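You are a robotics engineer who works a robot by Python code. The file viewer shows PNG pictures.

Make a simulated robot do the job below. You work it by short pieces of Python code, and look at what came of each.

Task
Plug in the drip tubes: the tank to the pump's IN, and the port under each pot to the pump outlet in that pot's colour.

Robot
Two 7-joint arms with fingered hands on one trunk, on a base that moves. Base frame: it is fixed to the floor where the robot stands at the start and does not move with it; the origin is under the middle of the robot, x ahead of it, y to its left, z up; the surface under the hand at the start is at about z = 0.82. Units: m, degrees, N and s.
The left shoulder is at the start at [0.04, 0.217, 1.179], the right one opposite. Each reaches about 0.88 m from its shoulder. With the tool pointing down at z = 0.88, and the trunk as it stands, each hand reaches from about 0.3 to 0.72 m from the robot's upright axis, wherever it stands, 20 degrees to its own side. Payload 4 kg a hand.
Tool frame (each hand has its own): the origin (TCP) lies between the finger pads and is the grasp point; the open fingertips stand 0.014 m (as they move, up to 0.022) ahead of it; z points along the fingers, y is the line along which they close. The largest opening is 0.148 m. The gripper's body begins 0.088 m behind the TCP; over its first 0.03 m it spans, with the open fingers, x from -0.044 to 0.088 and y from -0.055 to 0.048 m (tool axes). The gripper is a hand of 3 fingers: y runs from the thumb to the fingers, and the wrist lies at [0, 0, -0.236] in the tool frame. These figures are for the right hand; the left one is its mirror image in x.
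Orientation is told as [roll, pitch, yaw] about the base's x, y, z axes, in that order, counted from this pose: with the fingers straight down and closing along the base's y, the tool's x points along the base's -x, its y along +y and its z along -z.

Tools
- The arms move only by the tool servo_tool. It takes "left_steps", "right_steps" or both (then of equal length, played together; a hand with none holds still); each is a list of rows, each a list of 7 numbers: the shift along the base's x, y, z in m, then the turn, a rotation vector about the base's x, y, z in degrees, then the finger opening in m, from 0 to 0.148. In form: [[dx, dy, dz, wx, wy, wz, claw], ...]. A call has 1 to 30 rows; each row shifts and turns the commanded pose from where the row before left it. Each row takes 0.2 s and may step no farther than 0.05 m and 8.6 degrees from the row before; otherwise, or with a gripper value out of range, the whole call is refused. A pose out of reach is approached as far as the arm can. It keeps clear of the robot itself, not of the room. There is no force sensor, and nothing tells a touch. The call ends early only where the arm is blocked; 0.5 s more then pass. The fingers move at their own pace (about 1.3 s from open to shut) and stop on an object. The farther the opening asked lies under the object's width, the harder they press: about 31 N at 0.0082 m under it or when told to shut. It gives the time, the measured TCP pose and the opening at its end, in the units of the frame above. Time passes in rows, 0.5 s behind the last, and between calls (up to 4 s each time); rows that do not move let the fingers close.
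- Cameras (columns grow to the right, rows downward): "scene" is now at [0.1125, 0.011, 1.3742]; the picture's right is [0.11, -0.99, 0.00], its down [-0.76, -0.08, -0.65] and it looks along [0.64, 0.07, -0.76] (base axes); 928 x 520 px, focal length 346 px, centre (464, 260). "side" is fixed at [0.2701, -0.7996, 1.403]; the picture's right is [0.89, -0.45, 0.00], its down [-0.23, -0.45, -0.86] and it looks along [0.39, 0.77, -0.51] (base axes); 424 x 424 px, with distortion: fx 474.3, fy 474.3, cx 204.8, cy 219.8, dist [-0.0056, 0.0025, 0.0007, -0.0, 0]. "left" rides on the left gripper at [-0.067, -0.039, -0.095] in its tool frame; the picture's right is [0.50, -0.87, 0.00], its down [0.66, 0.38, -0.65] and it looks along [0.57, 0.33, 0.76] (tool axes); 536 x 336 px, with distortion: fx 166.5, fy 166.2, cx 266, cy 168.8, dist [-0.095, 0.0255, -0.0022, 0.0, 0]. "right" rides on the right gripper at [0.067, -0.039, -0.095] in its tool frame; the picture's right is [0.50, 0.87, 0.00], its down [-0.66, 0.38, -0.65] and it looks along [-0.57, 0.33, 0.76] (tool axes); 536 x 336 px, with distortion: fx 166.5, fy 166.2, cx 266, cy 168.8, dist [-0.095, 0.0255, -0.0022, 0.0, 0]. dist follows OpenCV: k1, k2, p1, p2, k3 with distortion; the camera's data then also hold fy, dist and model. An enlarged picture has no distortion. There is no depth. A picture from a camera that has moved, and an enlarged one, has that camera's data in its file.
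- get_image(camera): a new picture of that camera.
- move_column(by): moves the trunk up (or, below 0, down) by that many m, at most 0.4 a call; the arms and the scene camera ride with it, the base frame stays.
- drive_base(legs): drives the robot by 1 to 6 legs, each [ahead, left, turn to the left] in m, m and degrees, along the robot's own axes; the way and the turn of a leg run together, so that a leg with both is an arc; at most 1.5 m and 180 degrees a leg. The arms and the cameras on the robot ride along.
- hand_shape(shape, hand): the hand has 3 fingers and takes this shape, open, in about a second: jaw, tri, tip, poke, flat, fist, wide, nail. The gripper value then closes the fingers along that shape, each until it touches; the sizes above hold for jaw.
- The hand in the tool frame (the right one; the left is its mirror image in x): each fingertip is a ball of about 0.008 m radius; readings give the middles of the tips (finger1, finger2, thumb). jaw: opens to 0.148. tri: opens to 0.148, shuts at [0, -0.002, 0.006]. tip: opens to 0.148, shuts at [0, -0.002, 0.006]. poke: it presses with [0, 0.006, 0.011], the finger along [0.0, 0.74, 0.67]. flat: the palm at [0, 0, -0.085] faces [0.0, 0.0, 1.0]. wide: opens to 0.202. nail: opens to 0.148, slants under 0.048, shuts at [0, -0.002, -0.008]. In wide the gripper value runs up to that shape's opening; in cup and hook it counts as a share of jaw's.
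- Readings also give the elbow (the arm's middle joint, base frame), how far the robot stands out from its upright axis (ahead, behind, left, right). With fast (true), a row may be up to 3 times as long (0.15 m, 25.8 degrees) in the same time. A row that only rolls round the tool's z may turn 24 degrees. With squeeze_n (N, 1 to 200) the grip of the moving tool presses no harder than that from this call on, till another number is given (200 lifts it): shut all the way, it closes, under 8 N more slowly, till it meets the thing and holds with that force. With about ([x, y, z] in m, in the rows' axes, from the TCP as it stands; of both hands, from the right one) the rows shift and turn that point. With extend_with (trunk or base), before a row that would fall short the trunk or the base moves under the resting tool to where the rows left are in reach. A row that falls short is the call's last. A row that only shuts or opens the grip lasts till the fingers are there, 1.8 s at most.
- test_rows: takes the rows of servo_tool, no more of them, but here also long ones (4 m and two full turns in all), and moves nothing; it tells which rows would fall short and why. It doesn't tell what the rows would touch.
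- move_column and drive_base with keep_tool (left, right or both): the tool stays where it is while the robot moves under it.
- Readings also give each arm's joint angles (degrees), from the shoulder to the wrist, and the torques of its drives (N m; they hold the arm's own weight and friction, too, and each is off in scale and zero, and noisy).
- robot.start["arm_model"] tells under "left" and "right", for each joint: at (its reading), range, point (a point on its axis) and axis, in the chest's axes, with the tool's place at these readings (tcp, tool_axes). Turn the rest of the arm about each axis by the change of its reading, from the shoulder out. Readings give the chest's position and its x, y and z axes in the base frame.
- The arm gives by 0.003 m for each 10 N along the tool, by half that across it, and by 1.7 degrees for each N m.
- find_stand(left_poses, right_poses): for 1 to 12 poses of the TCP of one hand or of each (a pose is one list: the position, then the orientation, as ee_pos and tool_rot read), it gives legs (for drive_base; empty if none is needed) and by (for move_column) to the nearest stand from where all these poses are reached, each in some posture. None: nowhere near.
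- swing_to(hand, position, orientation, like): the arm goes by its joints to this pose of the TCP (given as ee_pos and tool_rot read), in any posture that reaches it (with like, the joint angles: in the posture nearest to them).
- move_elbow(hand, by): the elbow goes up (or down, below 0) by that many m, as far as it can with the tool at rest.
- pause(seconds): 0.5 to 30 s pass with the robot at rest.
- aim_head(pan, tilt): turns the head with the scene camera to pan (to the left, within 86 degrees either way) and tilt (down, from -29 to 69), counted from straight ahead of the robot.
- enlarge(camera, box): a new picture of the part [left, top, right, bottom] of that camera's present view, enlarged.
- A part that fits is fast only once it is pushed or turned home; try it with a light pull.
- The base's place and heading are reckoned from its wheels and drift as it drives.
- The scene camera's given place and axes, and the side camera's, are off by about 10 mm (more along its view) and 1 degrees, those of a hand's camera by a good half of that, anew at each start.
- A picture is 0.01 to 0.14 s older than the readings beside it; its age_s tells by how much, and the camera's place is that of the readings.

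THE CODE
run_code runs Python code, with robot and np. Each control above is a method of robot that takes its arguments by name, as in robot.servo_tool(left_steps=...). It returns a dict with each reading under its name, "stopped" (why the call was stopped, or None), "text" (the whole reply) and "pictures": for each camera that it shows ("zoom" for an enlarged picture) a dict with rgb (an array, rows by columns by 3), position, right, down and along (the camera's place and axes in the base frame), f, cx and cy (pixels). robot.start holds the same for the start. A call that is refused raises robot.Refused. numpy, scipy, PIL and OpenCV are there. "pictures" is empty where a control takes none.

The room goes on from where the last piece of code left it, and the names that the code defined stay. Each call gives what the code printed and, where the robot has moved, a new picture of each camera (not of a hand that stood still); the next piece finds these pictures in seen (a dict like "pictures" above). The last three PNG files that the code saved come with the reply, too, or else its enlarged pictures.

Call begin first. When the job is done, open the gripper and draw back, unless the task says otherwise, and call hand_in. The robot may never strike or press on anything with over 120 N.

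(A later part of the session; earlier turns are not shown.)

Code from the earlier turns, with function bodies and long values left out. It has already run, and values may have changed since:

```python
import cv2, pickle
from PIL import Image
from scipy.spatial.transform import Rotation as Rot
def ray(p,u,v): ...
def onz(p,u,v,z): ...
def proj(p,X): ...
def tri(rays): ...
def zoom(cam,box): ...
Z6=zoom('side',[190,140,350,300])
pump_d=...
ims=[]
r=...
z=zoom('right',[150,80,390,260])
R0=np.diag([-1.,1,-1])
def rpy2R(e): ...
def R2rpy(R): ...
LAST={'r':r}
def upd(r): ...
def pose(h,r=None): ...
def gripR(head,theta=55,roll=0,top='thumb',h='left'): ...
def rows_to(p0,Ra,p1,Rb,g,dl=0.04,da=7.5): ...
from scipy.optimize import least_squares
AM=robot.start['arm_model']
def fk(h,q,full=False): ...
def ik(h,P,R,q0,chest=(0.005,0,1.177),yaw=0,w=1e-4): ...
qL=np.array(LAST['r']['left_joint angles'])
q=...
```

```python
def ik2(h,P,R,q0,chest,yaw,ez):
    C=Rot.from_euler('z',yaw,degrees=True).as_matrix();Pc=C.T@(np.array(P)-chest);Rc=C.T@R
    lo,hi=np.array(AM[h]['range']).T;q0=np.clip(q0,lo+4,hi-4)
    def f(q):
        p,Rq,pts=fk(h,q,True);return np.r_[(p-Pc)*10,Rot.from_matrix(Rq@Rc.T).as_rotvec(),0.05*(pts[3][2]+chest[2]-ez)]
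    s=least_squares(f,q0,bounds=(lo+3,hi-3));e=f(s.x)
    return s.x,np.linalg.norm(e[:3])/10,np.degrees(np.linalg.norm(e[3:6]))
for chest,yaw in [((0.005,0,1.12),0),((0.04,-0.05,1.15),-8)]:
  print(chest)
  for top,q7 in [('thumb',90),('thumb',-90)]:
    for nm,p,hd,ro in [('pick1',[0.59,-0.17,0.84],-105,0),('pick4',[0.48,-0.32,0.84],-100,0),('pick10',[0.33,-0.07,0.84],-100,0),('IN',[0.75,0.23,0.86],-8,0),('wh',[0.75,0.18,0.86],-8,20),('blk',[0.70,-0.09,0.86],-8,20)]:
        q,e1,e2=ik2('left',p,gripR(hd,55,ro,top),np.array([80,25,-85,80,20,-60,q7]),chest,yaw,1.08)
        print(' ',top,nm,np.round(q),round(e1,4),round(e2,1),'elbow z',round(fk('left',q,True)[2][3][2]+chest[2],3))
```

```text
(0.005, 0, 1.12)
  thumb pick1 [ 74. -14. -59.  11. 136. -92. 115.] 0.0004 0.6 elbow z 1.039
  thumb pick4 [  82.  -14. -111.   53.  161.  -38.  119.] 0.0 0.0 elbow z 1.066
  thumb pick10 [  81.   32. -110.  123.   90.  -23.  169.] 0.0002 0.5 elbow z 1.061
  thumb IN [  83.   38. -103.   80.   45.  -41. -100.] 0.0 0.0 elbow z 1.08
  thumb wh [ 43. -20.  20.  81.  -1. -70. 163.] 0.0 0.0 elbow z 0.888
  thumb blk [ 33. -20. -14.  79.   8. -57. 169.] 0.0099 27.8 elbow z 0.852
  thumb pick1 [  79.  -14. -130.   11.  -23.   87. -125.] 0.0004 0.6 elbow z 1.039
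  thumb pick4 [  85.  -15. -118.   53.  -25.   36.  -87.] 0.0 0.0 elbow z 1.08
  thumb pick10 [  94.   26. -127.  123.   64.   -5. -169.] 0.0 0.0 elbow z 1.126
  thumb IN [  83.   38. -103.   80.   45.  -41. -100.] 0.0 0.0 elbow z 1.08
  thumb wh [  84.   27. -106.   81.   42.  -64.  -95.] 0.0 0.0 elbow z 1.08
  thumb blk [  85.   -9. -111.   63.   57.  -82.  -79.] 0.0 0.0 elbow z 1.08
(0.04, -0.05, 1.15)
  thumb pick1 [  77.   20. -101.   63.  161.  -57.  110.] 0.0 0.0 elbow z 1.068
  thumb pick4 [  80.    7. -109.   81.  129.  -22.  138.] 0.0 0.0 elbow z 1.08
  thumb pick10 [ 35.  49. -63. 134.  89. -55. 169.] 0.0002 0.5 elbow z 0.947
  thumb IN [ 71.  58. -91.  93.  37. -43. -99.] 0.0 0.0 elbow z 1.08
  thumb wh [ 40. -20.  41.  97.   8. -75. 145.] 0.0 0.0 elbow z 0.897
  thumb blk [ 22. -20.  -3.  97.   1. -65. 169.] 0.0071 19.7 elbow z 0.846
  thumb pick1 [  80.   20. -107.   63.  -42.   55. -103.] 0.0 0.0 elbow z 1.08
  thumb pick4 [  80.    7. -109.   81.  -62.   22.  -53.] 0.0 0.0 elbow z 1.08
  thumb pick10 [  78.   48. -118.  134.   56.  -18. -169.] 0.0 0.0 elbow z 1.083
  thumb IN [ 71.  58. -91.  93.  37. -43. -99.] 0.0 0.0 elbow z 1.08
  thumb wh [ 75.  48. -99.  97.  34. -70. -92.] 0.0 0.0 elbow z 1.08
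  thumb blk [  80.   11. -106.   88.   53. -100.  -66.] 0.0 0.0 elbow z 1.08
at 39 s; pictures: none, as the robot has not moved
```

```python
P=robot.get_image(camera='right')['pictures']['right']
print(P['position'])
for uv in [(345,70),(400,92),(450,118),(490,135)]:
    o,d=ray(P,*uv)
    print(uv,[np.round(o+d*(y-o[1])/d[1],3) for y in (-0.15,-0.05,0.05)])
for uv in [(275,13),(440,205)]: print(onz(P,*uv,0.82))
z=zoom('right',[270,0,536,167])
```

```text
[ 0.3109 -0.4043  1.2772]
(345, 70) [array([ 0.266, -0.15 ,  0.712]), array([ 0.248, -0.05 ,  0.49 ]), array([0.23 , 0.05 , 0.268])]
(400, 92) [array([ 0.257, -0.15 ,  0.969]), array([ 0.235, -0.05 ,  0.847]), array([0.214, 0.05 , 0.726])]
(450, 118) [array([ 0.259, -0.15 ,  1.079]), array([ 0.239, -0.05 ,  1.002]), array([0.218, 0.05 , 0.924])]
(490, 135) [array([ 0.259, -0.15 ,  1.127]), array([ 0.238, -0.05 ,  1.068]), array([0.218, 0.05 , 1.009])]
[ 0.2713 -0.4044  0.82  ]
[0.4287 0.6689 0.82  ]
at 39 s; pictures: 056_zoom.png
```

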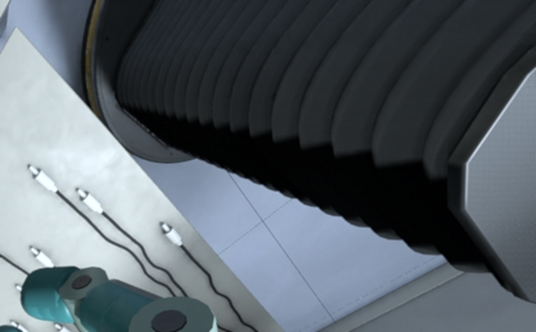

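```python
def move(h,p,R=None,g=None,dl=0.04,da=7.5,**kw):
    p0,Ra=pose(h)
    if g is None: g=GAP[h]
    GAP[h]=g
    rows=rows_to(p0,Ra,p,Ra if R is None else R,g,dl,da)
    for i in range(0,len(rows),30):
        r=upd(robot.servo_tool(**{h+'_steps':rows[i:i+30]},**kw))
        if r['stopped']: print('STOPPED',r['stopped']);break
    return r
GAP={'left':0.148,'right':0.02}
def st(h):
    r=LAST['r'];print(h,r[h+'_ee_pos'],r[h+'_tool_rot'],'gap',r[h+'_finger_gap'],'q',r[h+'_joint angles'],'elb',r[h+'_elbow'],'chest',r['chest position'])
upd(robot.pause(seconds=0.5))
move('right',[0.22,-0.50,1.17]);st('right')
r=upd(robot.drive_base(legs=[[0.03,-0.05,-8]]));print(r['text'])
r=upd(robot.hand_shape(shape='tip',hand='left'))
def chestpose():
    r=LAST['r'];return np.array(r['chest position']),r['robot x, y, heading'][2]
def plan(h,p,R,q0,ez=1.10):
    c,y=chestpose();return ik2(h,p,R,np.array(q0,float),c,y,ez)
def pathcheck(h,qa,qb,n=8):
    c,y=chestpose();C=Rot.from_euler('z',y,degrees=True).as_matrix()
    for s in np.linspace(0,1,n):
        p,R,pts=fk(h,np.array(qa)*(1-s)+np.array(qb)*s,True);print('  tcp',np.round(C@p+c,3),'z',np.round(C@R[:,2],2),'elb',np.round(C@pts[3]+c,2))
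q,e1,e2=plan('left',[0.60,0.15,1.02],gripR(-8),[75,48,-99,97,34,-60,-92],1.15);print(q,e1,e2)
pathcheck('left',LAST['r']['left_joint angles'],q)
```

```text
right [0.2847, -0.4472, 1.176] [0.1, 0.1, -0.1] gap 0.0192 q [169.7, 78.6, -131.1, 114.0, -136.7, 165.5, 51.9] elb [0.0759, -0.5715, 1.2661] chest [0.0036, -0.0005, 1.1773]
t: 43.4
left_ee_pos: [0.4812, 0.2113, 1.1809]
left_tool_rot: [-0.1, 0.0, -8.1]
left_finger_gap: 0.1482
left_shape: jaw
left_fingertips: [[-0.0705, 0.0407, 0.0062], [0.0713, 0.0412, 0.0065], [0.0002, -0.0818, 0.0058]]
left_joint angles: [125.6, 56.4, -93.7, 102.7, -120.3, 143.0, -95.7]
left_joint torques: [12.15, -8.35, 5.04, -3.07, 0.02, -0.39, -0.14]
left_elbow: [0.3236, 0.4137, 1.3067]
right_ee_pos: [0.244, -0.5325, 1.177]
right_tool_rot: [0.0, 0.1, -8.3]
right_finger_gap: 0.0193
right_shape: tip
right_fingertips: [[0.0147, 0.0092, 0.0064], [-0.0149, 0.0086, 0.0058], [0.0001, -0.0179, 0.0061]]
right_joint angles: [169.7, 78.5, -131.1, 114.0, -136.6, 165.5, 52.0]
right_joint torques: [6.49, -18.72, 4.9, -1.19, 0.05, -0.04, 0.08]
right_elbow: [0.019, -0.6267, 1.2684]
trunk travel left (down, up): [-0.349, 0.157]
robot x, y, heading: [0.0241, -0.0511, -8.3]
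stands out: [0.507, 0.276, 0.575, 0.641]
chest position: [0.0294, -0.0508, 1.1765]
chest axes: [[0.99, -0.1414, -0.0023], [0.1414, 0.99, -0.0006], [0.0024, 0.0003, 1.0]]
head pan, tilt: [6.1, 49.4]
[ 79.5447  64.5352 -82.792  134.6461  58.6773 -88.9822 -76.8727] 5.20276360000939e-13 5.3146057578463685e-11
  tcp [0.478 0.208 1.185] z [ 0. -0. -1.] elb [0.32 0.41 1.31]
  tcp [0.483 0.126 1.152] z [ 0.01 -0.31 -0.95] elb [0.33 0.42 1.29]
  tcp [0.466 0.027 1.165] z [-0.07 -0.7  -0.71] elb [0.34 0.42 1.26]
  tcp [ 0.467 -0.038  1.22 ] z [-0.04 -0.95 -0.3 ] elb [0.34 0.42 1.24]
  tcp [ 0.518 -0.047  1.264] z [ 0.22 -0.97  0.05] elb [0.34 0.43 1.21]
  tcp [ 0.594 -0.006  1.238] z [ 0.61 -0.79  0.09] elb [0.34 0.43 1.19]
  tcp [0.633 0.065 1.138] z [ 0.86 -0.47 -0.2 ] elb [0.33 0.44 1.17]
  tcp [0.6  0.15 1.02] z [ 0.81 -0.11 -0.57] elb [0.32 0.44 1.15]
at 44 s; pictures: scene, right, left, side
```

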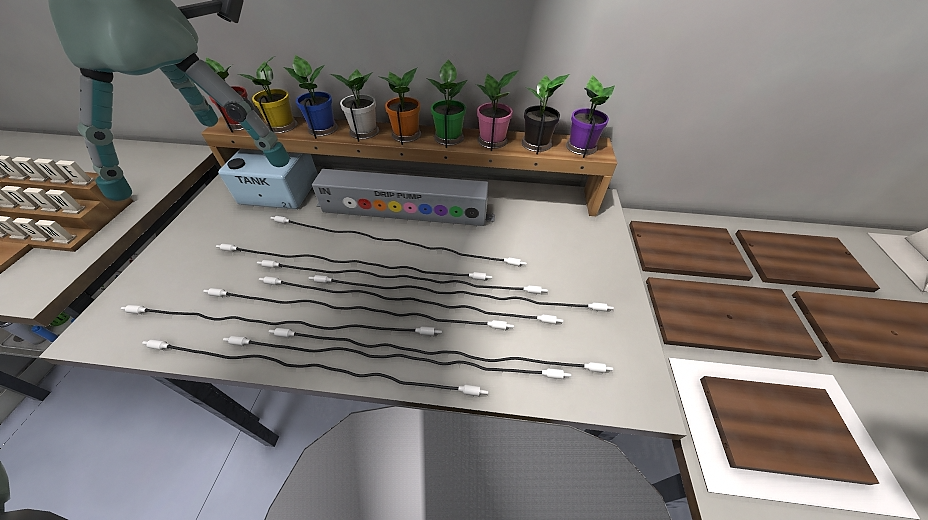

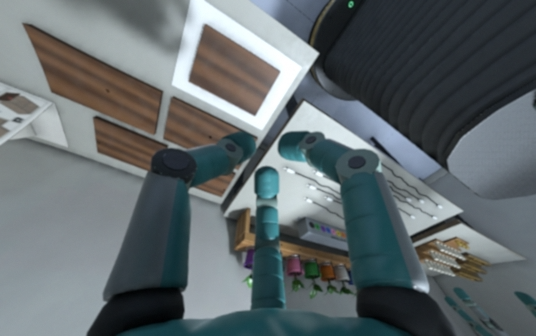

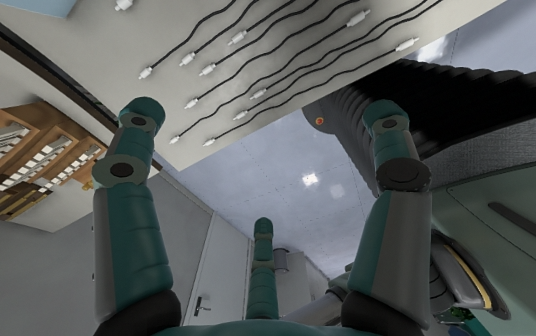

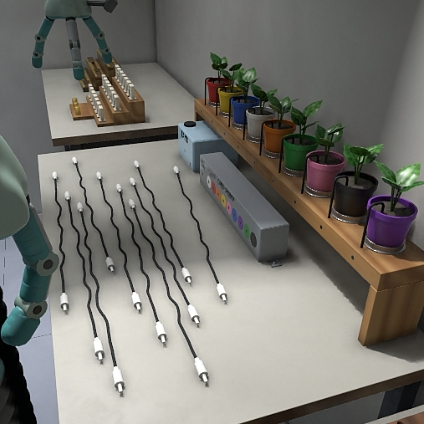

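```python
def swing(h,p,R,like):
    r=upd(robot.swing_to(hand=h,position=[float(x) for x in p],orientation=[float(x) for x in R2rpy(R)],like=[float(x) for x in like]))
    if r['stopped']: print('STOPPED',r['stopped'])
    return r
swing('left',[0.60,0.15,1.02],gripR(-8),q);st('left')
upd(robot.move_column(by=-0.03));st('left')
```

```text
left [0.6008, 0.1494, 1.0193] [-55.1, 0.1, 81.9] gap 0.1482 q [80.9, 64.6, -83.2, 135.5, 59.4, -89.7, -76.1] elb [0.3238, 0.4452, 1.1481] chest [0.0301, -0.0528, 1.1741]
left [0.5993, 0.1495, 0.9912] [-55.1, 0.1, 81.9] gap 0.1482 q [79.4, 64.5, -81.9, 135.5, 59.0, -89.9, -76.4] elb [0.3239, 0.4463, 1.119] chest [0.0303, -0.0524, 1.1486]
at 52 s; pictures: scene, right, left, side
```

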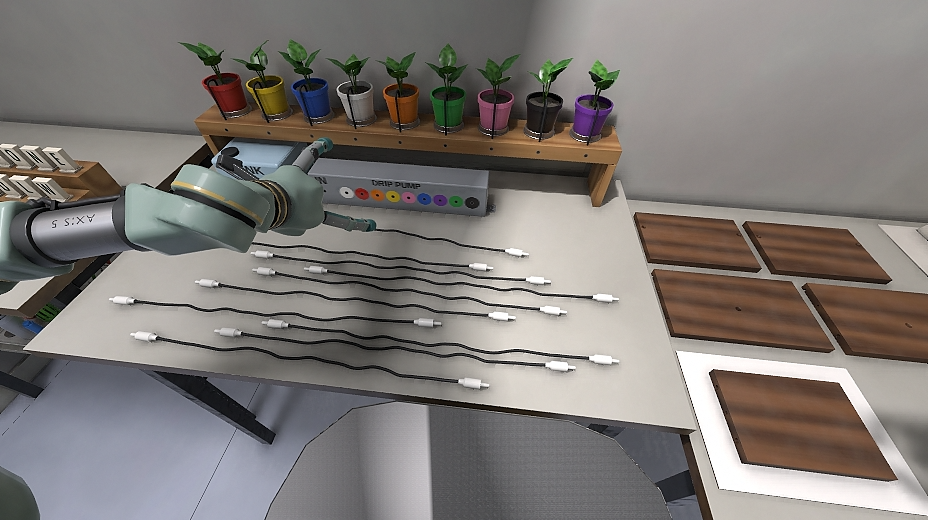

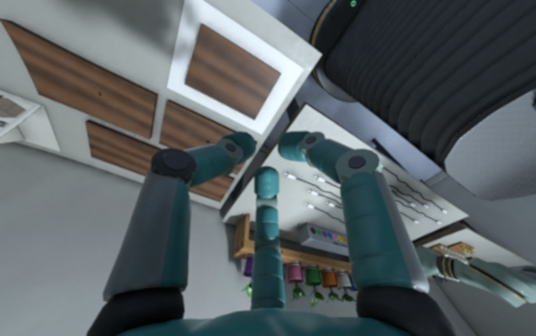

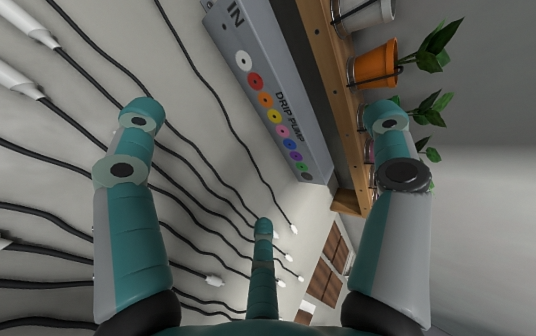

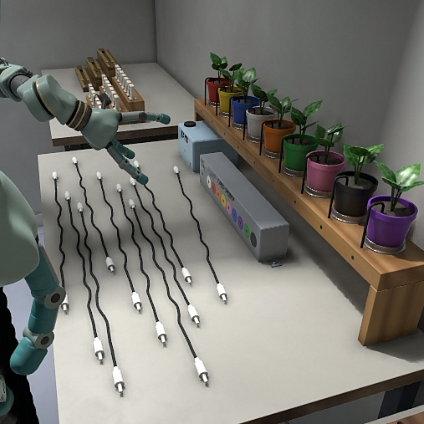

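```python
SZ={'scene':(928,520),'side':(424,424),'left':(536,336),'right':(536,336)}
PUMP=['IN','white','red','orange','yellow','pink','blue','purple','green','black']
POTS=['red','yellow','blue','white','orange','green','pink','black','purple']
HEAD=-8.0
def axes(hd=None):
    hd=np.radians(HEAD if hd is None else hd)
    return np.array([np.cos(hd),np.sin(hd),0]),np.array([-np.sin(hd),np.cos(hd),0]),np.array([0,0,1.])
NN,LL,UU=axes()
LM={}
for i,k in enumerate(PUMP): LM['P'+k]=np.array([0.770,0.235,0.856])-LL*(0 if i==0 else 0.05+0.035*(i-1))
for i,k in enumerate(POTS): LM['S'+k]=np.array([0.80,-0.04,0.945])-LL*0.099*(i-5)
LM['tank']=LM['PIN']+LL*0.15+NN*0.01
def projz(p,X):
    q={k:v for k,v in p.items() if k not in('dist','fy')};q['fy']=p['f'];return proj(q,X)
def zoom_at(cam,base,X,fac=6):
    # base: picture dict of the present view (nominal camera); X: world point in that nominal frame
    W,H=SZ[cam];u,v=proj(base,X)[0]
    w,h=W/fac,H/fac
    l=min(max(u-w/2,0),W-w);t=min(max(v-h/2,0),H-h)
    return zoom(cam,[round(l),round(t),round(l+w),round(t+h)])
def inview(base,X,cam,m=8):
    W,H=SZ[cam];d=np.array(X)-base['position']
    if d@base['along']<0.35*np.linalg.norm(d): return False
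    u,v=proj(base,X)[0];return m<u<W-m and m<v<H-m
def rectify(p,c,ax,ay,hw,hh,res):
    xs=np.arange(-round(hw/res),round(hw/res)+1)*res;ys=np.arange(-round(hh/res),round(hh/res)+1)*res
    gx,gy=np.meshgrid(xs,ys);X=c+gx[...,None]*ax+gy[...,None]*ay
    uv=proj(p,X.reshape(-1,3)).reshape(*gx.shape,2).astype(np.float32)
    return cv2.remap(p['rgb'],uv[...,0]-0.5,uv[...,1]-0.5,cv2.INTER_LINEAR)
def save(im,name='v.png'): Image.fromarray(im).save(name)
def grid(ims,n):
    h=max(i.shape[0] for i in ims);w=max(i.shape[1] for i in ims)
    out=np.zeros(((len(ims)+n-1)//n*h,n*w,3),np.uint8)
    for k,i in enumerate(ims): out[k//n*h:k//n*h+i.shape[0],k%n*w:k%n*w+i.shape[1]]=i
    return out
B=robot.get_image(camera='left')['pictures']['left']
ims=[]
for k in LM:
    if inview(B,LM[k],'left'):
        z=zoom_at('left',B,LM[k]);im=rectify(z,LM[k],-LL,-UU,0.025,0.025,0.0003)
        cv2.putText(im,k,(2,12),0,0.45,(0,255,0),1);cv2.drawMarker(im,(83,83),(0,255,0),0,8);ims.append(im)
save(grid(ims,6))
print({a:(b if a!='rgb' else b.shape) for a,b in z.items()})
```

```text
{'position': array([0.5554, 0.2251, 1.0775]), 'right': array([ 0.4207, -0.5613,  0.7126]), 'down': array([-0.8369, -0.5432,  0.0663]), 'along': array([ 0.3499, -0.6244, -0.6983]), 'f': 897.6, 'cx': -277.4, 'cy': -61.2, 'age_s': 0.107, 'rgb': (332, 536, 3)}
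at 52 s; pictures: v.png
```

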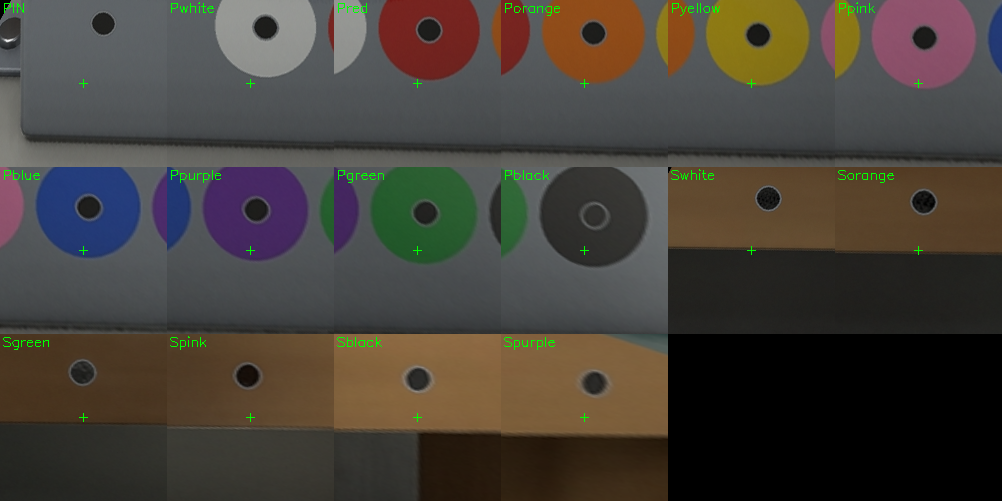

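```python
from scipy.signal import fftconvolve
def find_hole(p,X,win=0.02,res=0.0002,rad=0.0033):
    im=rectify(p,X,-LL,-UU,win+0.006,win+0.006,res)
    g=np.log(im.max(2).astype(np.float32)+15);g=cv2.GaussianBlur(g,(0,0),1.0)
    gx=cv2.Sobel(g,cv2.CV_32F,1,0)/8;gy=cv2.Sobel(g,cv2.CV_32F,0,1)/8
    m=np.hypot(gx,gy);s=np.sqrt(m+1e-9)/(m+0.004);gx*=s;gy*=s
    n=int(rad/res)+6;yy,xx=np.mgrid[-n:n+1,-n:n+1];rr=np.hypot(xx,yy)+1e-9
    w=np.exp(-0.5*((rr-rad/res)/1.2)**2);w/=w.sum()
    sc=cv2.filter2D(gx,-1,(w*xx/rr).astype(np.float32))+cv2.filter2D(gy,-1,(w*yy/rr).astype(np.float32))
    b=int(0.006/res);sc2=sc[b:-b,b:-b];j,i=np.unravel_index(sc2.argmax(),sc2.shape);j+=b;i+=b
    def sub(a,c,e): return 0.5*(a-e)/(a-2*c+e) if (a-2*c+e)<0 else 0
    x=i+sub(sc[j,i-1],sc[j,i],sc[j,i+1]);y=j+sub(sc[j-1,i],sc[j,i],sc[j+1,i]);c=(im.shape[0]-1)/2
    Y=X-LL*(x-c)*res-UU*(y-c)*res
    cv2.circle(im,(int(round(x)),int(round(y))),int(0.0052/res),(0,255,0),1)
    return Y,float(sc[j,i]),im
def strip(p): return {k:(np.array(v) if isinstance(v,np.ndarray) else v) for k,v in p.items() if k!='rgb'}
CAL={}
def corr(cam,p):
    if cam not in CAL: return p
    x=CAL[cam];q=dict(p);M=np.stack([p['right'],p['down'],p['along']],1)
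    u,_,vt=np.linalg.svd(M);M=u@vt
    q['position']=np.array(p['position'])+M@x[:3];M=M@Rot.from_rotvec(x[3:6]).as_matrix()
    q['right'],q['down'],q['along']=M.T;return q
def zoom_c(cam,B,X,fac=6): return corr(cam,zoom_at(cam,corr(cam,B),X,fac))
OBS=[];VIEWS=[]
def observe(cam,keys=None,win=0.02,thr=0.10,store=True):
    B=robot.get_image(camera=cam)['pictures'][cam];Bc=corr(cam,B);out={};ims=[];cache=[]
    vi=len(VIEWS)
    if store: VIEWS.append((cam,strip(B)))
    for k in (keys or LM):
        if not inview(Bc,LM[k],cam): continue
        z=None
        for zc in cache:
            uv=proj(zc,[LM[k]+a*LL*(win+.006)+b*UU*(win+.006) for a in(-1,1) for b in(-1,1)])
            if (uv>2).all() and (uv<np.array(zc['rgb'].shape[1::-1])-2).all(): z=zc;break
        if z is None: z=zoom_c(cam,B,LM[k]);cache.append(z)
        Y,s,im=find_hole(z,LM[k],win)
        im=cv2.resize(im,(100,100),interpolation=cv2.INTER_AREA);cv2.putText(im,'%s %.2f'%(k[:4],s),(2,10),0,0.35,(0,255,0) if s>thr else (255,0,0),1);ims.append(im)
        if s>thr:
            d=Y-Bc['position'];c=np.array([d@Bc['right'],d@Bc['down'],d@Bc['along']]);c/=np.linalg.norm(c)
            out[k]=(Y,s,c)
            if store: OBS.append((vi,k,c,s))
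    return out,ims
o,ims=observe('left');
for k in o: LM[k]=o[k][0]
allims=ims
for p,R in [([0.62,0.24,0.96],gripR(10,55,0)),([0.60,0.10,0.92],gripR(0,65,-20))]:
    move('left',p,R,0.136);st('left')
    o,ims=observe('left',win=0.016);allims+=ims
save(grid(allims,12))
```

```text
left [0.6208, 0.2411, 0.959] [-55.0, -0.1, 100.0] gap 0.1314 q [74.6, 67.9, -82.7, 129.5, 55.4, -96.4, -65.4] elb [0.3019, 0.4586, 1.1096] chest [0.0299, -0.0523, 1.149]
left [0.6008, 0.0992, 0.9207] [-64.7, 20.0, 90.2] gap 0.135 q [61.4, 55.4, -84.6, 134.1, 27.0, -92.8, -43.6] elb [0.3412, 0.4077, 1.0415] chest [0.0307, -0.0537, 1.1461]
at 55 s; pictures: scene, left, side, v.png
```

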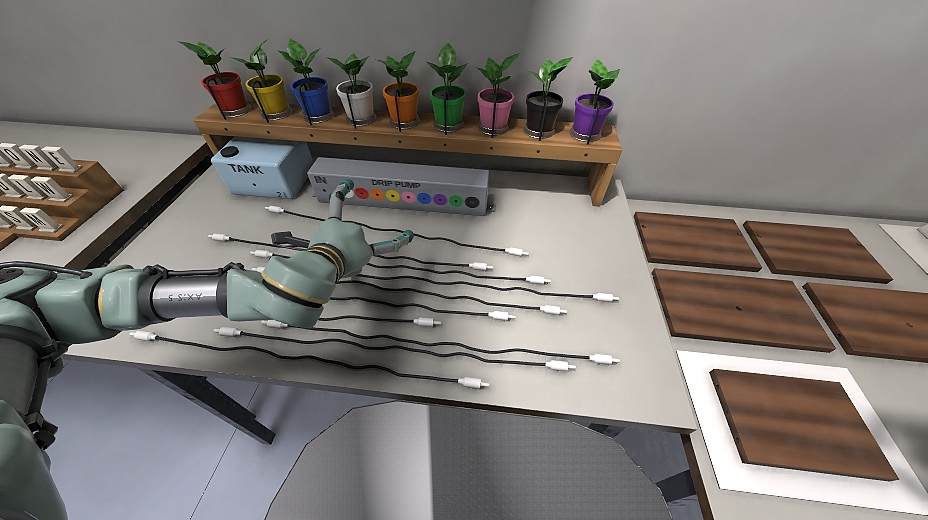

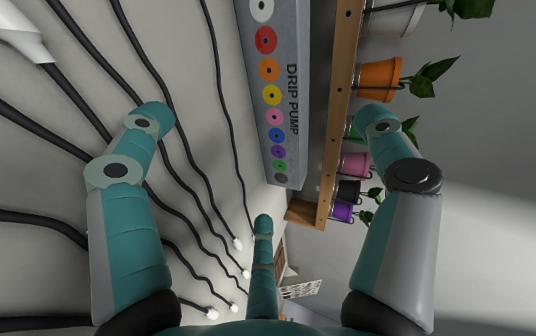

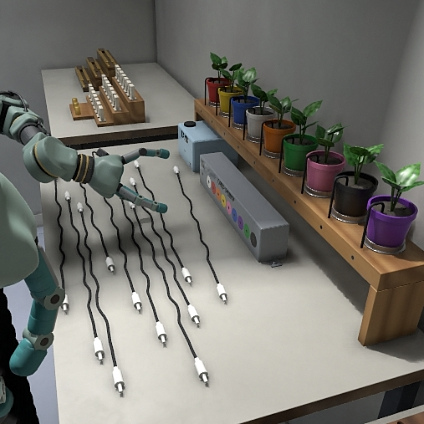

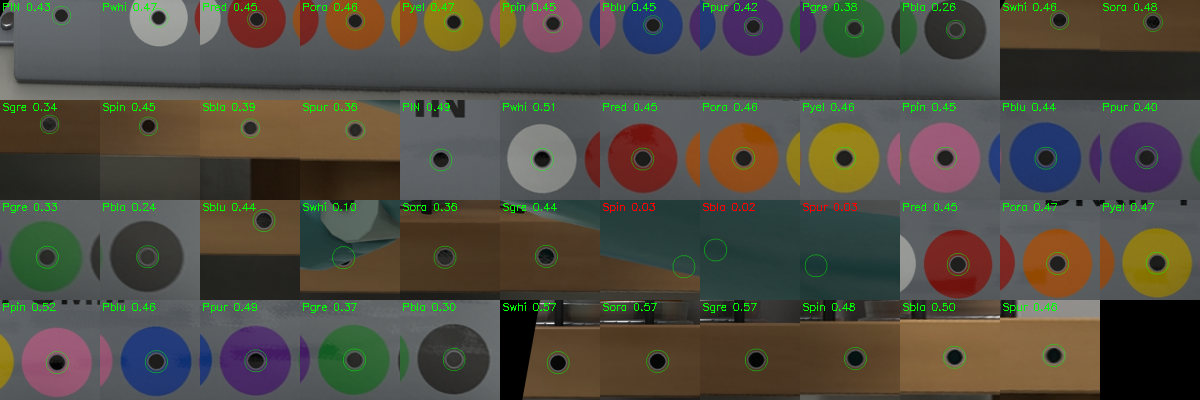

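```python
OBS[:]=[o for o in OBS if o[3]>0.2]
allims=[]
for p,R in [([0.64,0.10,0.98],gripR(-8,55,25)),([0.65,0.22,0.98],gripR(5,55,50)),([0.66,0.30,0.99],gripR(10,60,40)),([0.64,0.0,0.98],gripR(-15,55,55)),([0.62,-0.1,0.98],gripR(-25,55,20)),([0.66,0.02,0.95],gripR(-8,55,0)),([0.68,0.15,0.95],gripR(-8,50,15))]:
    move('left',p,R,0.12);st('left')
    o,ims=observe('left',win=0.018,thr=0.2);allims+=ims
save(cv2.resize(grid(allims,16),None,fx=0.7,fy=0.7,interpolation=cv2.INTER_AREA))
def bundle(cams,fixLM=False,sp=0.0007,sr=0.0015,sa=0.0005,views=None):
    obs=[o for o in OBS if VIEWS[o[0]][0] in cams and (views is None or o[0] in views)]
    keys=sorted({o[1] for o in obs});vs=sorted({o[0] for o in obs})
    x0=np.r_[np.concatenate([CAL.get(c,np.zeros(6)) for c in cams]),np.concatenate([LM[k] for k in keys]),np.zeros(6*len(vs))]
    nc=6*len(cams);nl=3*len(keys)
    Ms={}
    for v in vs:
        p=VIEWS[v][1];M=np.stack([p['right'],p['down'],p['along']],1);u,_,vt=np.linalg.svd(M);Ms[v]=(np.array(p['position']),u@vt,cams.index(VIEWS[v][0]))
    ki=np.array([keys.index(o[1]) for o in obs]);vi=np.array([vs.index(o[0]) for o in obs]);cc=np.array([o[2] for o in obs]);L0=np.array([LM[k] for k in keys])
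    def f(x,raw=False):
        C=x[:nc].reshape(-1,6);Lm=x[nc:nc+nl].reshape(-1,3);V=x[nc+nl:].reshape(-1,6)
        os_=[];Rs=[]
        for j,v in enumerate(vs):
            o,M,ci=Ms[v];os_.append(o+M@C[ci,:3]+V[j,:3]);Rs.append(Rot.from_rotvec(V[j,3:]).as_matrix()@M@Rot.from_rotvec(C[ci,3:]).as_matrix())
        os_=np.array(os_);Rs=np.array(Rs)
        d=np.einsum('nij,ni->nj',Rs[vi],Lm[ki]-os_[vi]);n=np.linalg.norm(d,axis=1,keepdims=True);e=d/n-cc
        if raw: return np.linalg.norm(e,axis=1)*n[:,0]
        return np.r_[(e/sa).ravel(),(V[:,:3]/sp).ravel(),(V[:,3:]/sr).ravel(),(C[:,:3]/0.01).ravel(),(C[:,3:]/0.02).ravel(),((Lm-L0)/(1e-5 if fixLM else 0.05)).ravel()]
    s=least_squares(f,x0,loss='soft_l1',x_scale='jac');x=s.x;e=f(x,True)
    print('resid mm: med %.2f max %.2f'%(np.median(e)*1e3,e.max()*1e3),[(obs[i][0],obs[i][1],round(e[i]*1e3,1)) for i in np.where(e>0.0008)[0]])
    V=x[nc+nl:].reshape(-1,6);print('view corr mm rms',V[:,:3].std(0)*1e3,'deg',np.degrees(V[:,3:].std(0)))
    for i,c in enumerate(cams): CAL[c]=x[6*i:6*i+6].copy();print(c,CAL[c][:3]*1e3,np.degrees(CAL[c][3:]))
    for i,k in enumerate(keys): LM[k]=x[nc+3*i:nc+3*i+3].copy()
bundle(['left'])
for k in LM: print(k,LM[k],np.round([LM[k]@NN,LM[k]@LL],4))
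```

```text
left [0.6389, 0.1, 0.9793] [-54.8, -25.0, 81.6] gap 0.1188 q [82.4, 44.7, -89.1, 126.4, 65.0, -119.2, -74.7] elb [0.4055, 0.3498, 1.1108] chest [0.0311, -0.0539, 1.1461]
left [0.6499, 0.2198, 0.9813] [-55.5, -50.2, 95.3] gap 0.1188 q [82.7, 48.1, -96.4, 120.5, 70.7, -141.7, -73.2] elb [0.3932, 0.369, 1.1086] chest [0.0311, -0.0537, 1.1461]
left [0.6612, 0.3006, 0.9899] [-60.0, -40.1, 100.2] gap 0.1188 q [83.2, 61.6, -95.6, 120.1, 53.0, -115.3, -84.8] elb [0.336, 0.4339, 1.1239] chest [0.0306, -0.0518, 1.1521]
left [0.6397, -0.0014, 0.9784] [-54.9, -54.5, 75.1] gap 0.1188 q [79.5, 22.8, -95.5, 116.0, 72.5, -150.4, -73.5] elb [0.4529, 0.2241, 1.0894] chest [0.0298, -0.0549, 1.1522]
left [0.6187, -0.0986, 0.9808] [-54.8, -20.5, 64.6] gap 0.1188 q [79.0, 22.6, -85.0, 117.7, 61.5, -114.4, -80.6] elb [0.4485, 0.2205, 1.0901] chest [0.0299, -0.0551, 1.1522]
left [0.661, 0.0174, 0.9514] [-55.3, 0.5, 82.2] gap 0.1188 q [71.3, 38.9, -78.3, 117.9, 53.7, -99.7, -71.5] elb [0.412, 0.3205, 1.0607] chest [0.0298, -0.0545, 1.1522]
left [0.6799, 0.1521, 0.9481] [-49.9, -15.1, 81.8] gap 0.1188 q [74.9, 52.5, -80.6, 115.8, 58.6, -94.4, -91.8] elb [0.3721, 0.3934, 1.0943] chest [0.0307, -0.0528, 1.1528]
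resid mm: med 0.04 max 0.18 []
view corr mm rms [0.5392 0.243  0.4461] deg [0.0672 0.0262 0.035 ]
left [ 0.8823 -3.806   0.5825] [ 0.6799  0.4453 -0.4396]
PIN [0.7897 0.2334 0.8595] [0.7495 0.3411]
Pwhite [0.782  0.1819 0.8595] [0.749 0.289]
Pred [0.7767 0.1463 0.8595] [0.7488 0.2529]
Porange [0.7714 0.1106 0.8595] [0.7485 0.2169]
Pyellow [0.7663 0.0749 0.8595] [0.7484 0.1808]
Ppink [0.761  0.0393 0.8595] [0.7481 0.1448]
Pblue [0.7556 0.0037 0.8596] [0.7478 0.1088]
Ppurple [ 0.7504 -0.032   0.8596] [0.7475 0.0728]
Pgreen [ 0.7451 -0.0677  0.8596] [0.7472 0.0367]
Pblack [ 0.7398 -0.1033  0.8596] [0.747  0.0007]
Sred [0.8805 0.4427 0.9605] [0.8103 0.5609]
Syellow [0.878  0.3502 0.9545] [0.8207 0.469 ]
Sblue [0.8631 0.251  0.9546] [0.8198 0.3686]
Swhite [0.8484 0.1519 0.9546] [0.819  0.2685]
Sorange [0.8337 0.0529 0.9547] [0.8182 0.1684]
Sgreen [ 0.819  -0.0462  0.9548] [0.8175 0.0682]
Spink [ 0.8042 -0.145   0.9549] [ 0.8166 -0.0317]
Sblack [ 0.7894 -0.2438  0.955 ] [ 0.8157 -0.1316]
Spurple [ 0.7747 -0.3425  0.9551] [ 0.8148 -0.2313]
tank [0.8143 0.4    0.8594] [0.7507 0.5094]
at 66 s; pictures: scene, left, side, v.png
```

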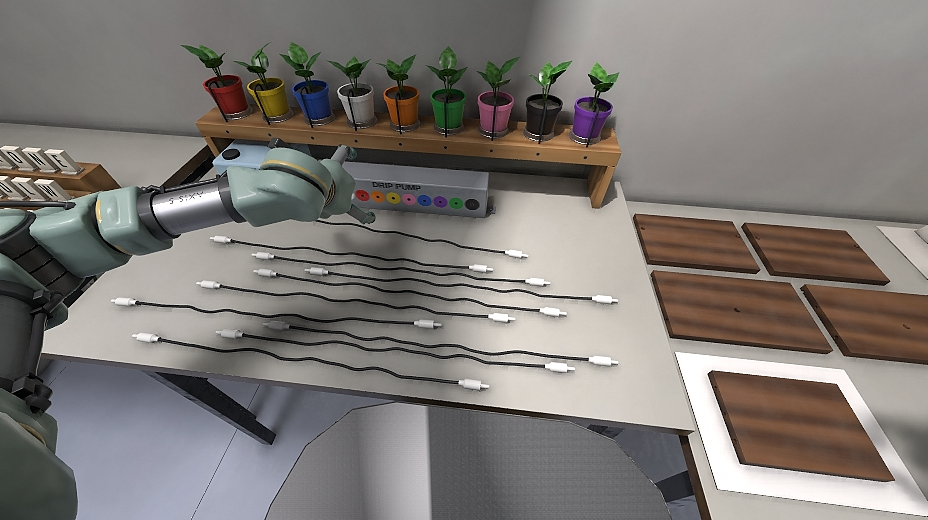

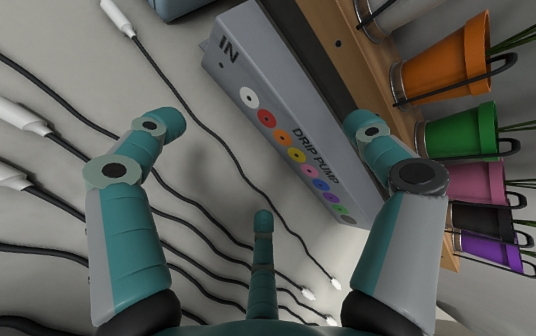

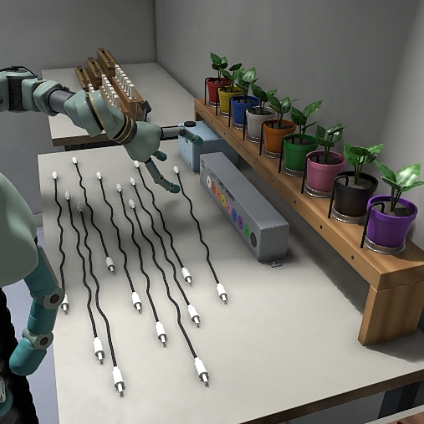

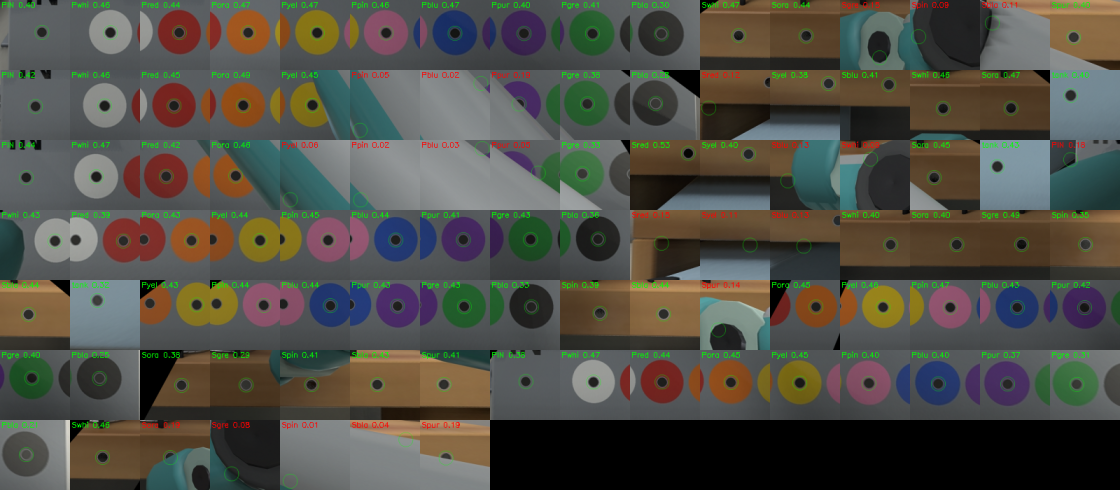

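```python
HEAD=-8.45;NN,LL,UU=axes()
LM['Sred']=LM['Syellow']+0.1*LL
move('left',[0.58,0.30,1.10],gripR(-8,55,0),0.05);st('left')
def pnp(cam,pairs,prior=True):
    def f(x):
        CAL[cam]=x;res=[]
        for p,uv,X in pairs:
            q=corr(cam,p);res.append((proj(q,X)[0]-uv)/q['f']/0.0005)
        return np.r_[np.concatenate(res),x[:3]/0.01,x[3:]/0.02]
    s=least_squares(f,CAL.get(cam,np.zeros(6)).copy(),loss='soft_l1',x_scale='jac');CAL[cam]=s.x;print(cam,s.x[:3]*1e3,np.degrees(s.x[3:]),'rms',np.sqrt(np.mean(s.fun[:-6]**2)))
pairs=[(Z6,pump_d[k],LM['P'+k]) for k in PUMP]+[(Z6,uv,LM['S'+k]) for k,uv in [('orange',(169.5,61)),('green',(221,108)),('pink',(278,164)),('black',(347,231))]]
pnp('side',pairs)
o1,i1=observe('side',win=0.01,thr=0.2)
o2,i2=observe('scene',win=0.025,thr=0.2)
save(grid(i1+i2,10))
for k in o2: print(k,np.round((o2[k][0]-LM[k])@np.array([LL,UU]).T*1e3,1),end=' ')
```

```text
left [0.5807, 0.2994, 1.1001] [-54.9, 0.0, 82.0] gap 0.0456 q [85.1, 87.7, -66.9, 127.8, 84.4, -74.5, -113.1] elb [0.1942, 0.5073, 1.1601] chest [0.029, -0.052, 1.1532]
side [-4.6844 -5.0126 -4.1114] [-0.52    0.4623 -0.1583] rms 0.7171738433104363
PIN [  8.1 -22.1] Pwhite [  7.7 -22.8] Pred [  7.3 -23.2] Porange [  7.1 -23.7] Pyellow [  6.8 -24.1] Ppink [  6.5 -24.5] Pblue [  6.1 -25. ] Ppurple [  5.7 -25.7] Sred [  7.2 -18.5] Syellow [  6.5 -19.6] Sblue [  6.  -20.8] Swhite [  5.5 -22. ] Sorange [  4.8 -23.2] Sgreen [  4.2 -24.4] Spink [  3.5 -31.6] Sblack [3.5 0.2] Spurple [ 4.5 -1. ] tank [  9.4 -19.9]
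at 68 s; pictures: scene, left, side, v.png
```

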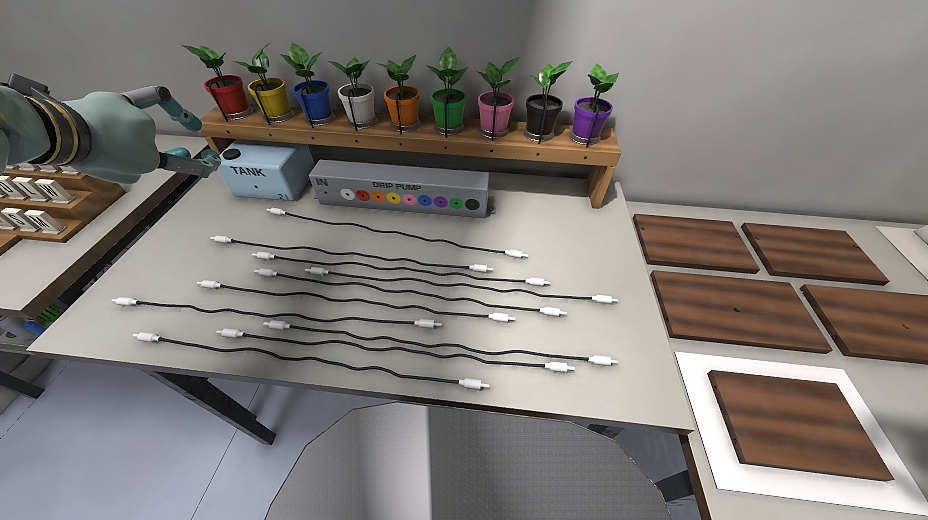

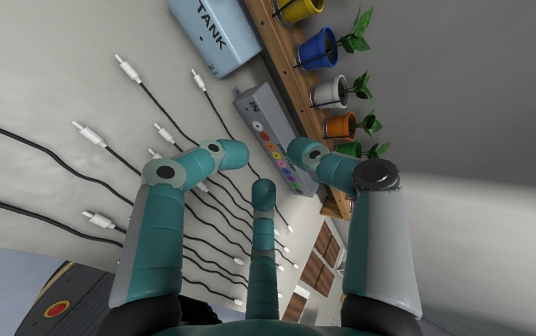

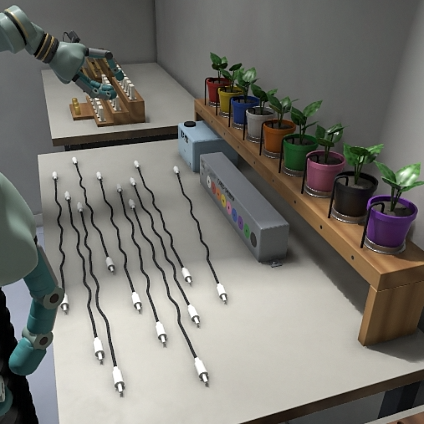

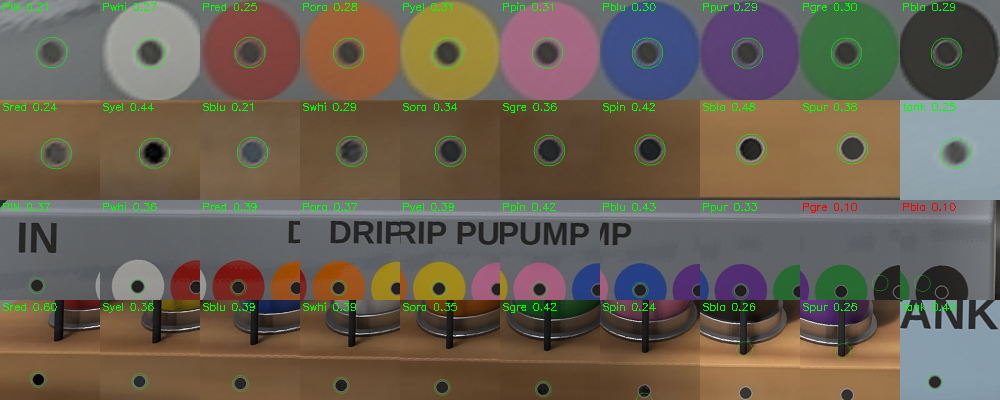

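```python
vs=len(VIEWS)-1
OBS[:]=[o for o in OBS if not(o[0]==vs and o[1] in('Spink','Sblack','Spurple'))]
bundle(['scene'],fixLM=True)
OBS[:]=[o for o in OBS if o[0]!=vs]
o2,i2=observe('scene',win=0.006,thr=0.2)
bundle(['left','scene','side'])
for k in LM: print(k,LM[k],np.round([LM[k]@NN,LM[k]@LL],4))
TZ=0.82
def pic(cam): return corr(cam,robot.get_image(camera=cam)['pictures'][cam])
def topview(p,c,hw,hh,res,z=0.827):
    c=np.array([c[0],c[1],z]);return rectify(p,c,-LL,-NN,hw,hh,res)
B=robot.get_image(camera='scene')['pictures']['scene'];Bs=robot.get_image(camera='side')['pictures']['side']
ims=[]
for X in [(0.60,-0.195,0.827),(0.49,-0.335,0.827),(0.345,-0.09,0.827),(0.67,0.44,0.827)]:
    X=np.array(X)
    for cam,b in (('scene',B),('side',Bs)):
        im=topview(zoom_c(cam,b,X),X,0.04,0.02,0.0002);cv2.drawMarker(im,(200,100),(255,0,0),0,8);ims.append(im)
save(grid(ims,2))
```

```text
resid mm: med 0.05 max 0.19 []
view corr mm rms [0. 0. 0.] deg [0. 0. 0.]
scene [ -0.697   -7.606  -11.0017] [ 0.7396  0.5228 -0.5153]
resid mm: med 0.04 max 0.15 []
view corr mm rms [0.4882 0.1974 0.4192] deg [0.0661 0.024  0.0337]
left [ 1.2375 -4.416   0.9455] [ 0.7114  0.4206 -0.443 ]
scene [ -0.2696  -7.2387 -10.7853] [ 0.7995  0.4997 -0.5193]
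side [-0.6981  0.8689 -1.7411] [-0.1955  0.3282 -0.3051]
PIN [0.7907 0.2337 0.8593] [0.7477 0.3473]
Pwhite [0.783  0.1821 0.8593] [0.7477 0.2952]
Pred [0.7777 0.1464 0.8593] [0.7478 0.2591]
Porange [0.7725 0.1107 0.8592] [0.7478 0.223 ]
Pyellow [0.7673 0.075  0.8592] [0.748  0.1869]
Ppink [0.7621 0.0393 0.8592] [0.748  0.1508]
Pblue [0.7567 0.0037 0.8593] [0.748  0.1148]
Ppurple [ 0.7515 -0.032   0.8593] [0.748  0.0787]
Pgreen [ 0.7461 -0.0678  0.8592] [0.748  0.0426]
Pblack [ 0.7409 -0.1035  0.8592] [0.7481 0.0065]
Sred [0.8934 0.4496 0.9547] [0.8176 0.576 ]
Syellow [0.8789 0.3504 0.9546] [0.8178 0.4758]
Sblue [0.8641 0.2512 0.9546] [0.8178 0.3754]
Swhite [0.8495 0.152  0.9545] [0.8179 0.2752]
Sorange [0.8348 0.0529 0.9545] [0.818 0.175]
Sgreen [ 0.8202 -0.0463  0.9545] [0.8181 0.0747]
Spink [ 0.8055 -0.1454  0.9545] [ 0.8181 -0.0254]
Sblack [ 0.7908 -0.2444  0.9545] [ 0.8182 -0.1256]
Spurple [ 0.7762 -0.3435  0.9545] [ 0.8183 -0.2258]
tank [0.8152 0.4003 0.8593] [0.7476 0.5158]
at 68 s; pictures: v.png
```

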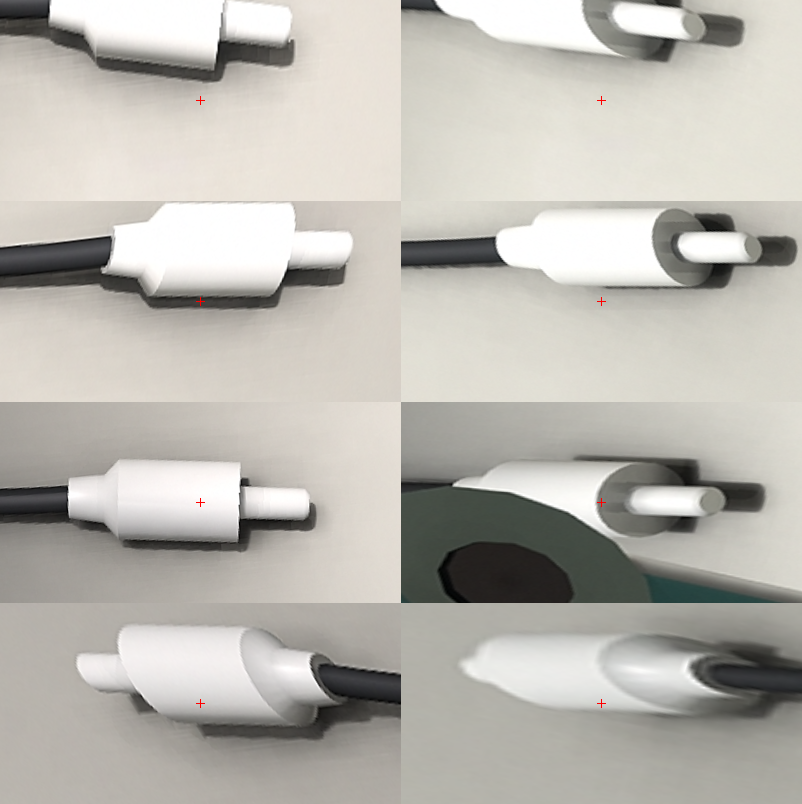

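```python
from scipy.ndimage import map_coordinates, distance_transform_edt
TZ=0.8193;PZ=TZ+0.0075
PROF=[(0.0138,0.0021),(0.0128,0.003),(0.0,0.003),(0.0,0.0075),(-0.0246,0.0075),(-0.0276,0.0047),(-0.0345,0.004)]
def frame(a):
    e1=np.cross(a,[0,0,1.]) if abs(a[2])<0.95 else np.cross(a,[1.,0,0]);e1/=np.linalg.norm(e1);return e1,np.cross(e1,a)
def contour(p,c,a):
    e1,e2=frame(a);ph=np.linspace(0,2*np.pi,40,endpoint=False);H,W=p['rgb'].shape[:2]
    loc=[np.stack([np.full(40,s),r*np.cos(ph),r*np.sin(ph)],1) for s,r in PROF];M=np.stack([a,e1,e2],1)
    uv=[proj(p,c+l@M.T) for l in loc];m=np.zeros((H*2,W*2),np.uint8)
    for i in range(len(uv)-1):
        cv2.fillConvexPoly(m,cv2.convexHull(np.round((np.vstack(uv[i:i+2])*2-0.5)*16).astype(np.int32)),1,shift=4)
    sd=(cv2.distanceTransform(1-m,cv2.DIST_L2,3)-cv2.distanceTransform(m,cv2.DIST_L2,3))/2
    v=(c-p['position'])@M;al=np.arctan2(v[2],v[1]);pts=[l for l in loc]
    for i in range(len(PROF)-1):
        (s0,r0),(s1,r1)=PROF[i],PROF[i+1];n=int(abs(s1-s0)/0.0008)
        for t in np.linspace(0,1,n+2)[1:-1]:
            s=s0+(s1-s0)*t;r=r0+(r1-r0)*t
            for sg in(-1,1): pts.append(np.array([[s,r*np.cos(al+sg*np.pi/2),r*np.sin(al+sg*np.pi/2)]]))
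    pts=np.vstack(pts);u=proj(p,c+pts@M.T)
    ok=(u[:,0]>3)&(u[:,0]<W-3)&(u[:,1]>3)&(u[:,1]<H-3);pts=pts[ok];u=u[ok]
    sb=cv2.GaussianBlur(sd,(0,0),2);co=[u[:,1]*2-0.5,u[:,0]*2-0.5]
    d=map_coordinates(sd,co,order=1);n=np.stack([map_coordinates(np.gradient(sb,axis=1),co,order=1),map_coordinates(np.gradient(sb,axis=0),co,order=1)],1)
    n/=np.linalg.norm(n,axis=1,keepdims=True)+1e-9;ok=np.abs(d)<0.9
    return pts[ok],u[ok],n[ok]
def edges(p,u,n,w):
    if '_g' not in p:
        im=cv2.GaussianBlur(p['rgb'].astype(np.float32),(0,0),0.8);p['_g']=im.min(2);p['_s']=(im.max(2)-im.min(2))/(im.max(2)+1)
    t=np.arange(-w-3,w+3.01,0.5);X=u[:,None,:]+t[None,:,None]*n[:,None,:];co=[X[...,1]-0.5,X[...,0]-0.5]
    I=map_coordinates(p['_g'],co,order=1,mode='nearest');S=map_coordinates(p['_s'],co,order=1,mode='nearest')
    G=(I[:,4:-8]-I[:,8:-4]);ins=I[:,:-12];sat=S[:,:-12];tt=t[6:-6]
    sc=np.sqrt(np.maximum(G,0))*(sat<0.16)*(ins>70)*np.exp(-0.5*(tt/(0.8*w))**2)
    j=sc.argmax(1);ar=np.arange(len(u));
    for _ in range(3):
        jl=np.clip(j-1,0,len(tt)-1);jr=np.clip(j+1,0,len(tt)-1)
        j=np.where(G[ar,jl]>G[ar,j],jl,np.where(G[ar,jr]>G[ar,j],jr,j))
    ok=(G[ar,j]>7)&(sc.max(1)>0)
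    return tt[j],ok
def fitplug(pics,c,a,flat=False,ws=(0.004,0.003,0.002,0.001,0.0006,0.0005),sc=0.004,sa=0.15,smax=None):
    c=np.array(c,float);a=np.array(a,float);a/=np.linalg.norm(a);c0=c.copy();a0=a.copy()
    for w in ws:
        e1,e2=frame(a);data=[]
        for p in pics:
            pts,u,n=contour(p,c,a);k=p['f']/((c-p['position'])@p['along'])
            if len(pts)<3: continue
            t,ok=edges(p,u,n,max(2,int(w*k)));data.append((p,pts[ok],(u+t[:,None]*n)[ok],n[ok],k,len(ok)))
        def get(x):
            cc=c+x[:3];aa=a+x[3]*e1+x[4]*e2;aa/=np.linalg.norm(aa);return cc,aa
        def f(x):
            cc,aa=get(x);f1,f2=frame(aa);M=np.stack([aa,f1,f2],1)
            r=[((proj(p,cc+pts@M.T)-ue)*n).sum(1)/k/(w*0.35) for p,pts,ue,n,k,_ in data]
            pr=np.r_[(cc-c0)/sc*0.5,(aa-a0)/sa*0.5]
            if flat: pr=np.r_[pr,np.full(200,(cc[2]-PZ)/0.0003),np.full(200,aa[2]/0.01)]
            return np.r_[np.concatenate(r),pr]
        s=least_squares(f,np.zeros(5),loss='cauchy',x_scale=[1e-3]*3+[0.03]*2);c,a=get(s.x)
    q=[];i=0
    for d in data:
        r=s.fun[i:i+len(d[1])];i+=len(d[1]);q.append('%d/%d'%((np.abs(r)*w*0.35<0.0003).sum(),d[5]))
    return c,a,q
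def overlay(p,c,a,size=220,span=0.075,marks=()):
    k=p['f']/((c-p['position'])@p['along']);uc=proj(p,c-0.006*a)[0];s=size/(span*k)
    A=np.array([[s,0,size/2-s*(uc[0]-0.5)],[0,s,size/2-s*(uc[1]-0.5)]]);im=cv2.warpAffine(p['rgb'],A,(size,size),flags=cv2.INTER_LINEAR)
    try:
        pts,u,n=contour(p,c,a)
        for x in (u-uc)*s+size/2: 
            if 0<=x[0]<size-1 and 0<=x[1]<size-1: im[int(x[1]+.5),int(x[0]+.5)]=(255,0,0)
    except Exception as e: pass
    for X in marks:
        x=(proj(p,X)[0]-uc)*s+size/2;cv2.drawMarker(im,(int(x[0]+.5),int(x[1]+.5)),(0,255,0),0,7)
    return im
def hv(h): return np.array([np.cos(np.radians(h)),np.sin(np.radians(h)),0])
def hd(a): return float(np.degrees(np.arctan2(a[1],a[0])))
Bc=corr('scene',B)
Rpx=[(517,254),(482,268.5),(538,282),(604,299),(552,312),(501,317.5),(427,324),(601,360.5),(559,367),(473,384.5)]
Lpx=[(275,211.5),(221,239),(262,255.5),(316,271),(265,272),(209,284.5),(124,301),(276,324.5),(230,333.5),(146,337.5)]
PL={};ims=[]
for side,px,h in (('R',Rpx,-100),('L',Lpx,80)):
    for i,uv in enumerate(px):
        X=onz(Bc,*uv,PZ);z=zoom_c('scene',B,X);a=hv(h)
        c,a,q=fitplug([z],X+0.012*a,a,flat=True);PL[side+str(i+1)]=(c,a);print(side,i+1,c,round(hd(a),1),q);ims.append(overlay(z,c,a,180))
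save(grid(ims,5))
```

```text
R 1 [ 0.6157 -0.2016  0.8268] -104.8 ['162/229']
R 2 [ 0.5791 -0.1249  0.8268] -99.3 ['149/235']
R 3 [ 0.5424 -0.2331  0.8268] -98.0 ['139/204']
R 4 [ 0.4981 -0.3521  0.8268] -98.1 ['151/197']
R 5 [ 0.4729 -0.2486  0.8268] -100.6 ['150/200']
R 6 [ 0.4635 -0.1544  0.8268] -98.9 ['156/218']
R 7 [ 0.4548 -0.0224  0.8268] -96.4 ['124/201']
R 8 [ 0.3771 -0.3122  0.8268] -98.4 ['145/191']
R 9 [ 0.3681 -0.2384  0.8268] -97.9 ['142/196']
R 10 [ 0.3439 -0.0978  0.8268] -99.9 ['165/220']
L 1 [0.7679 0.3639 0.8268] 75.2 ['78/185']
L 2 [0.6772 0.4478 0.8268] 80.3 ['118/183']
L 3 [0.6275 0.3449 0.8268] 81.8 ['86/182']
L 4 [0.5831 0.2223 0.8268] 81.3 ['97/190']
L 5 [0.5821 0.3218 0.8268] 79.3 ['117/182']
L 6 [0.5551 0.4192 0.8268] 81.1 ['108/178']
L 7 [0.5189 0.5548 0.8268] 83.9 ['102/170']
L 8 [0.4619 0.262  0.8268] 81.7 ['115/184']
L 9 [0.4477 0.3366 0.8268] 82.3 ['122/179']
L 10 [0.4445 0.4742 0.8268] 80.2 ['113/172']
at 68 s; pictures: v.png
```

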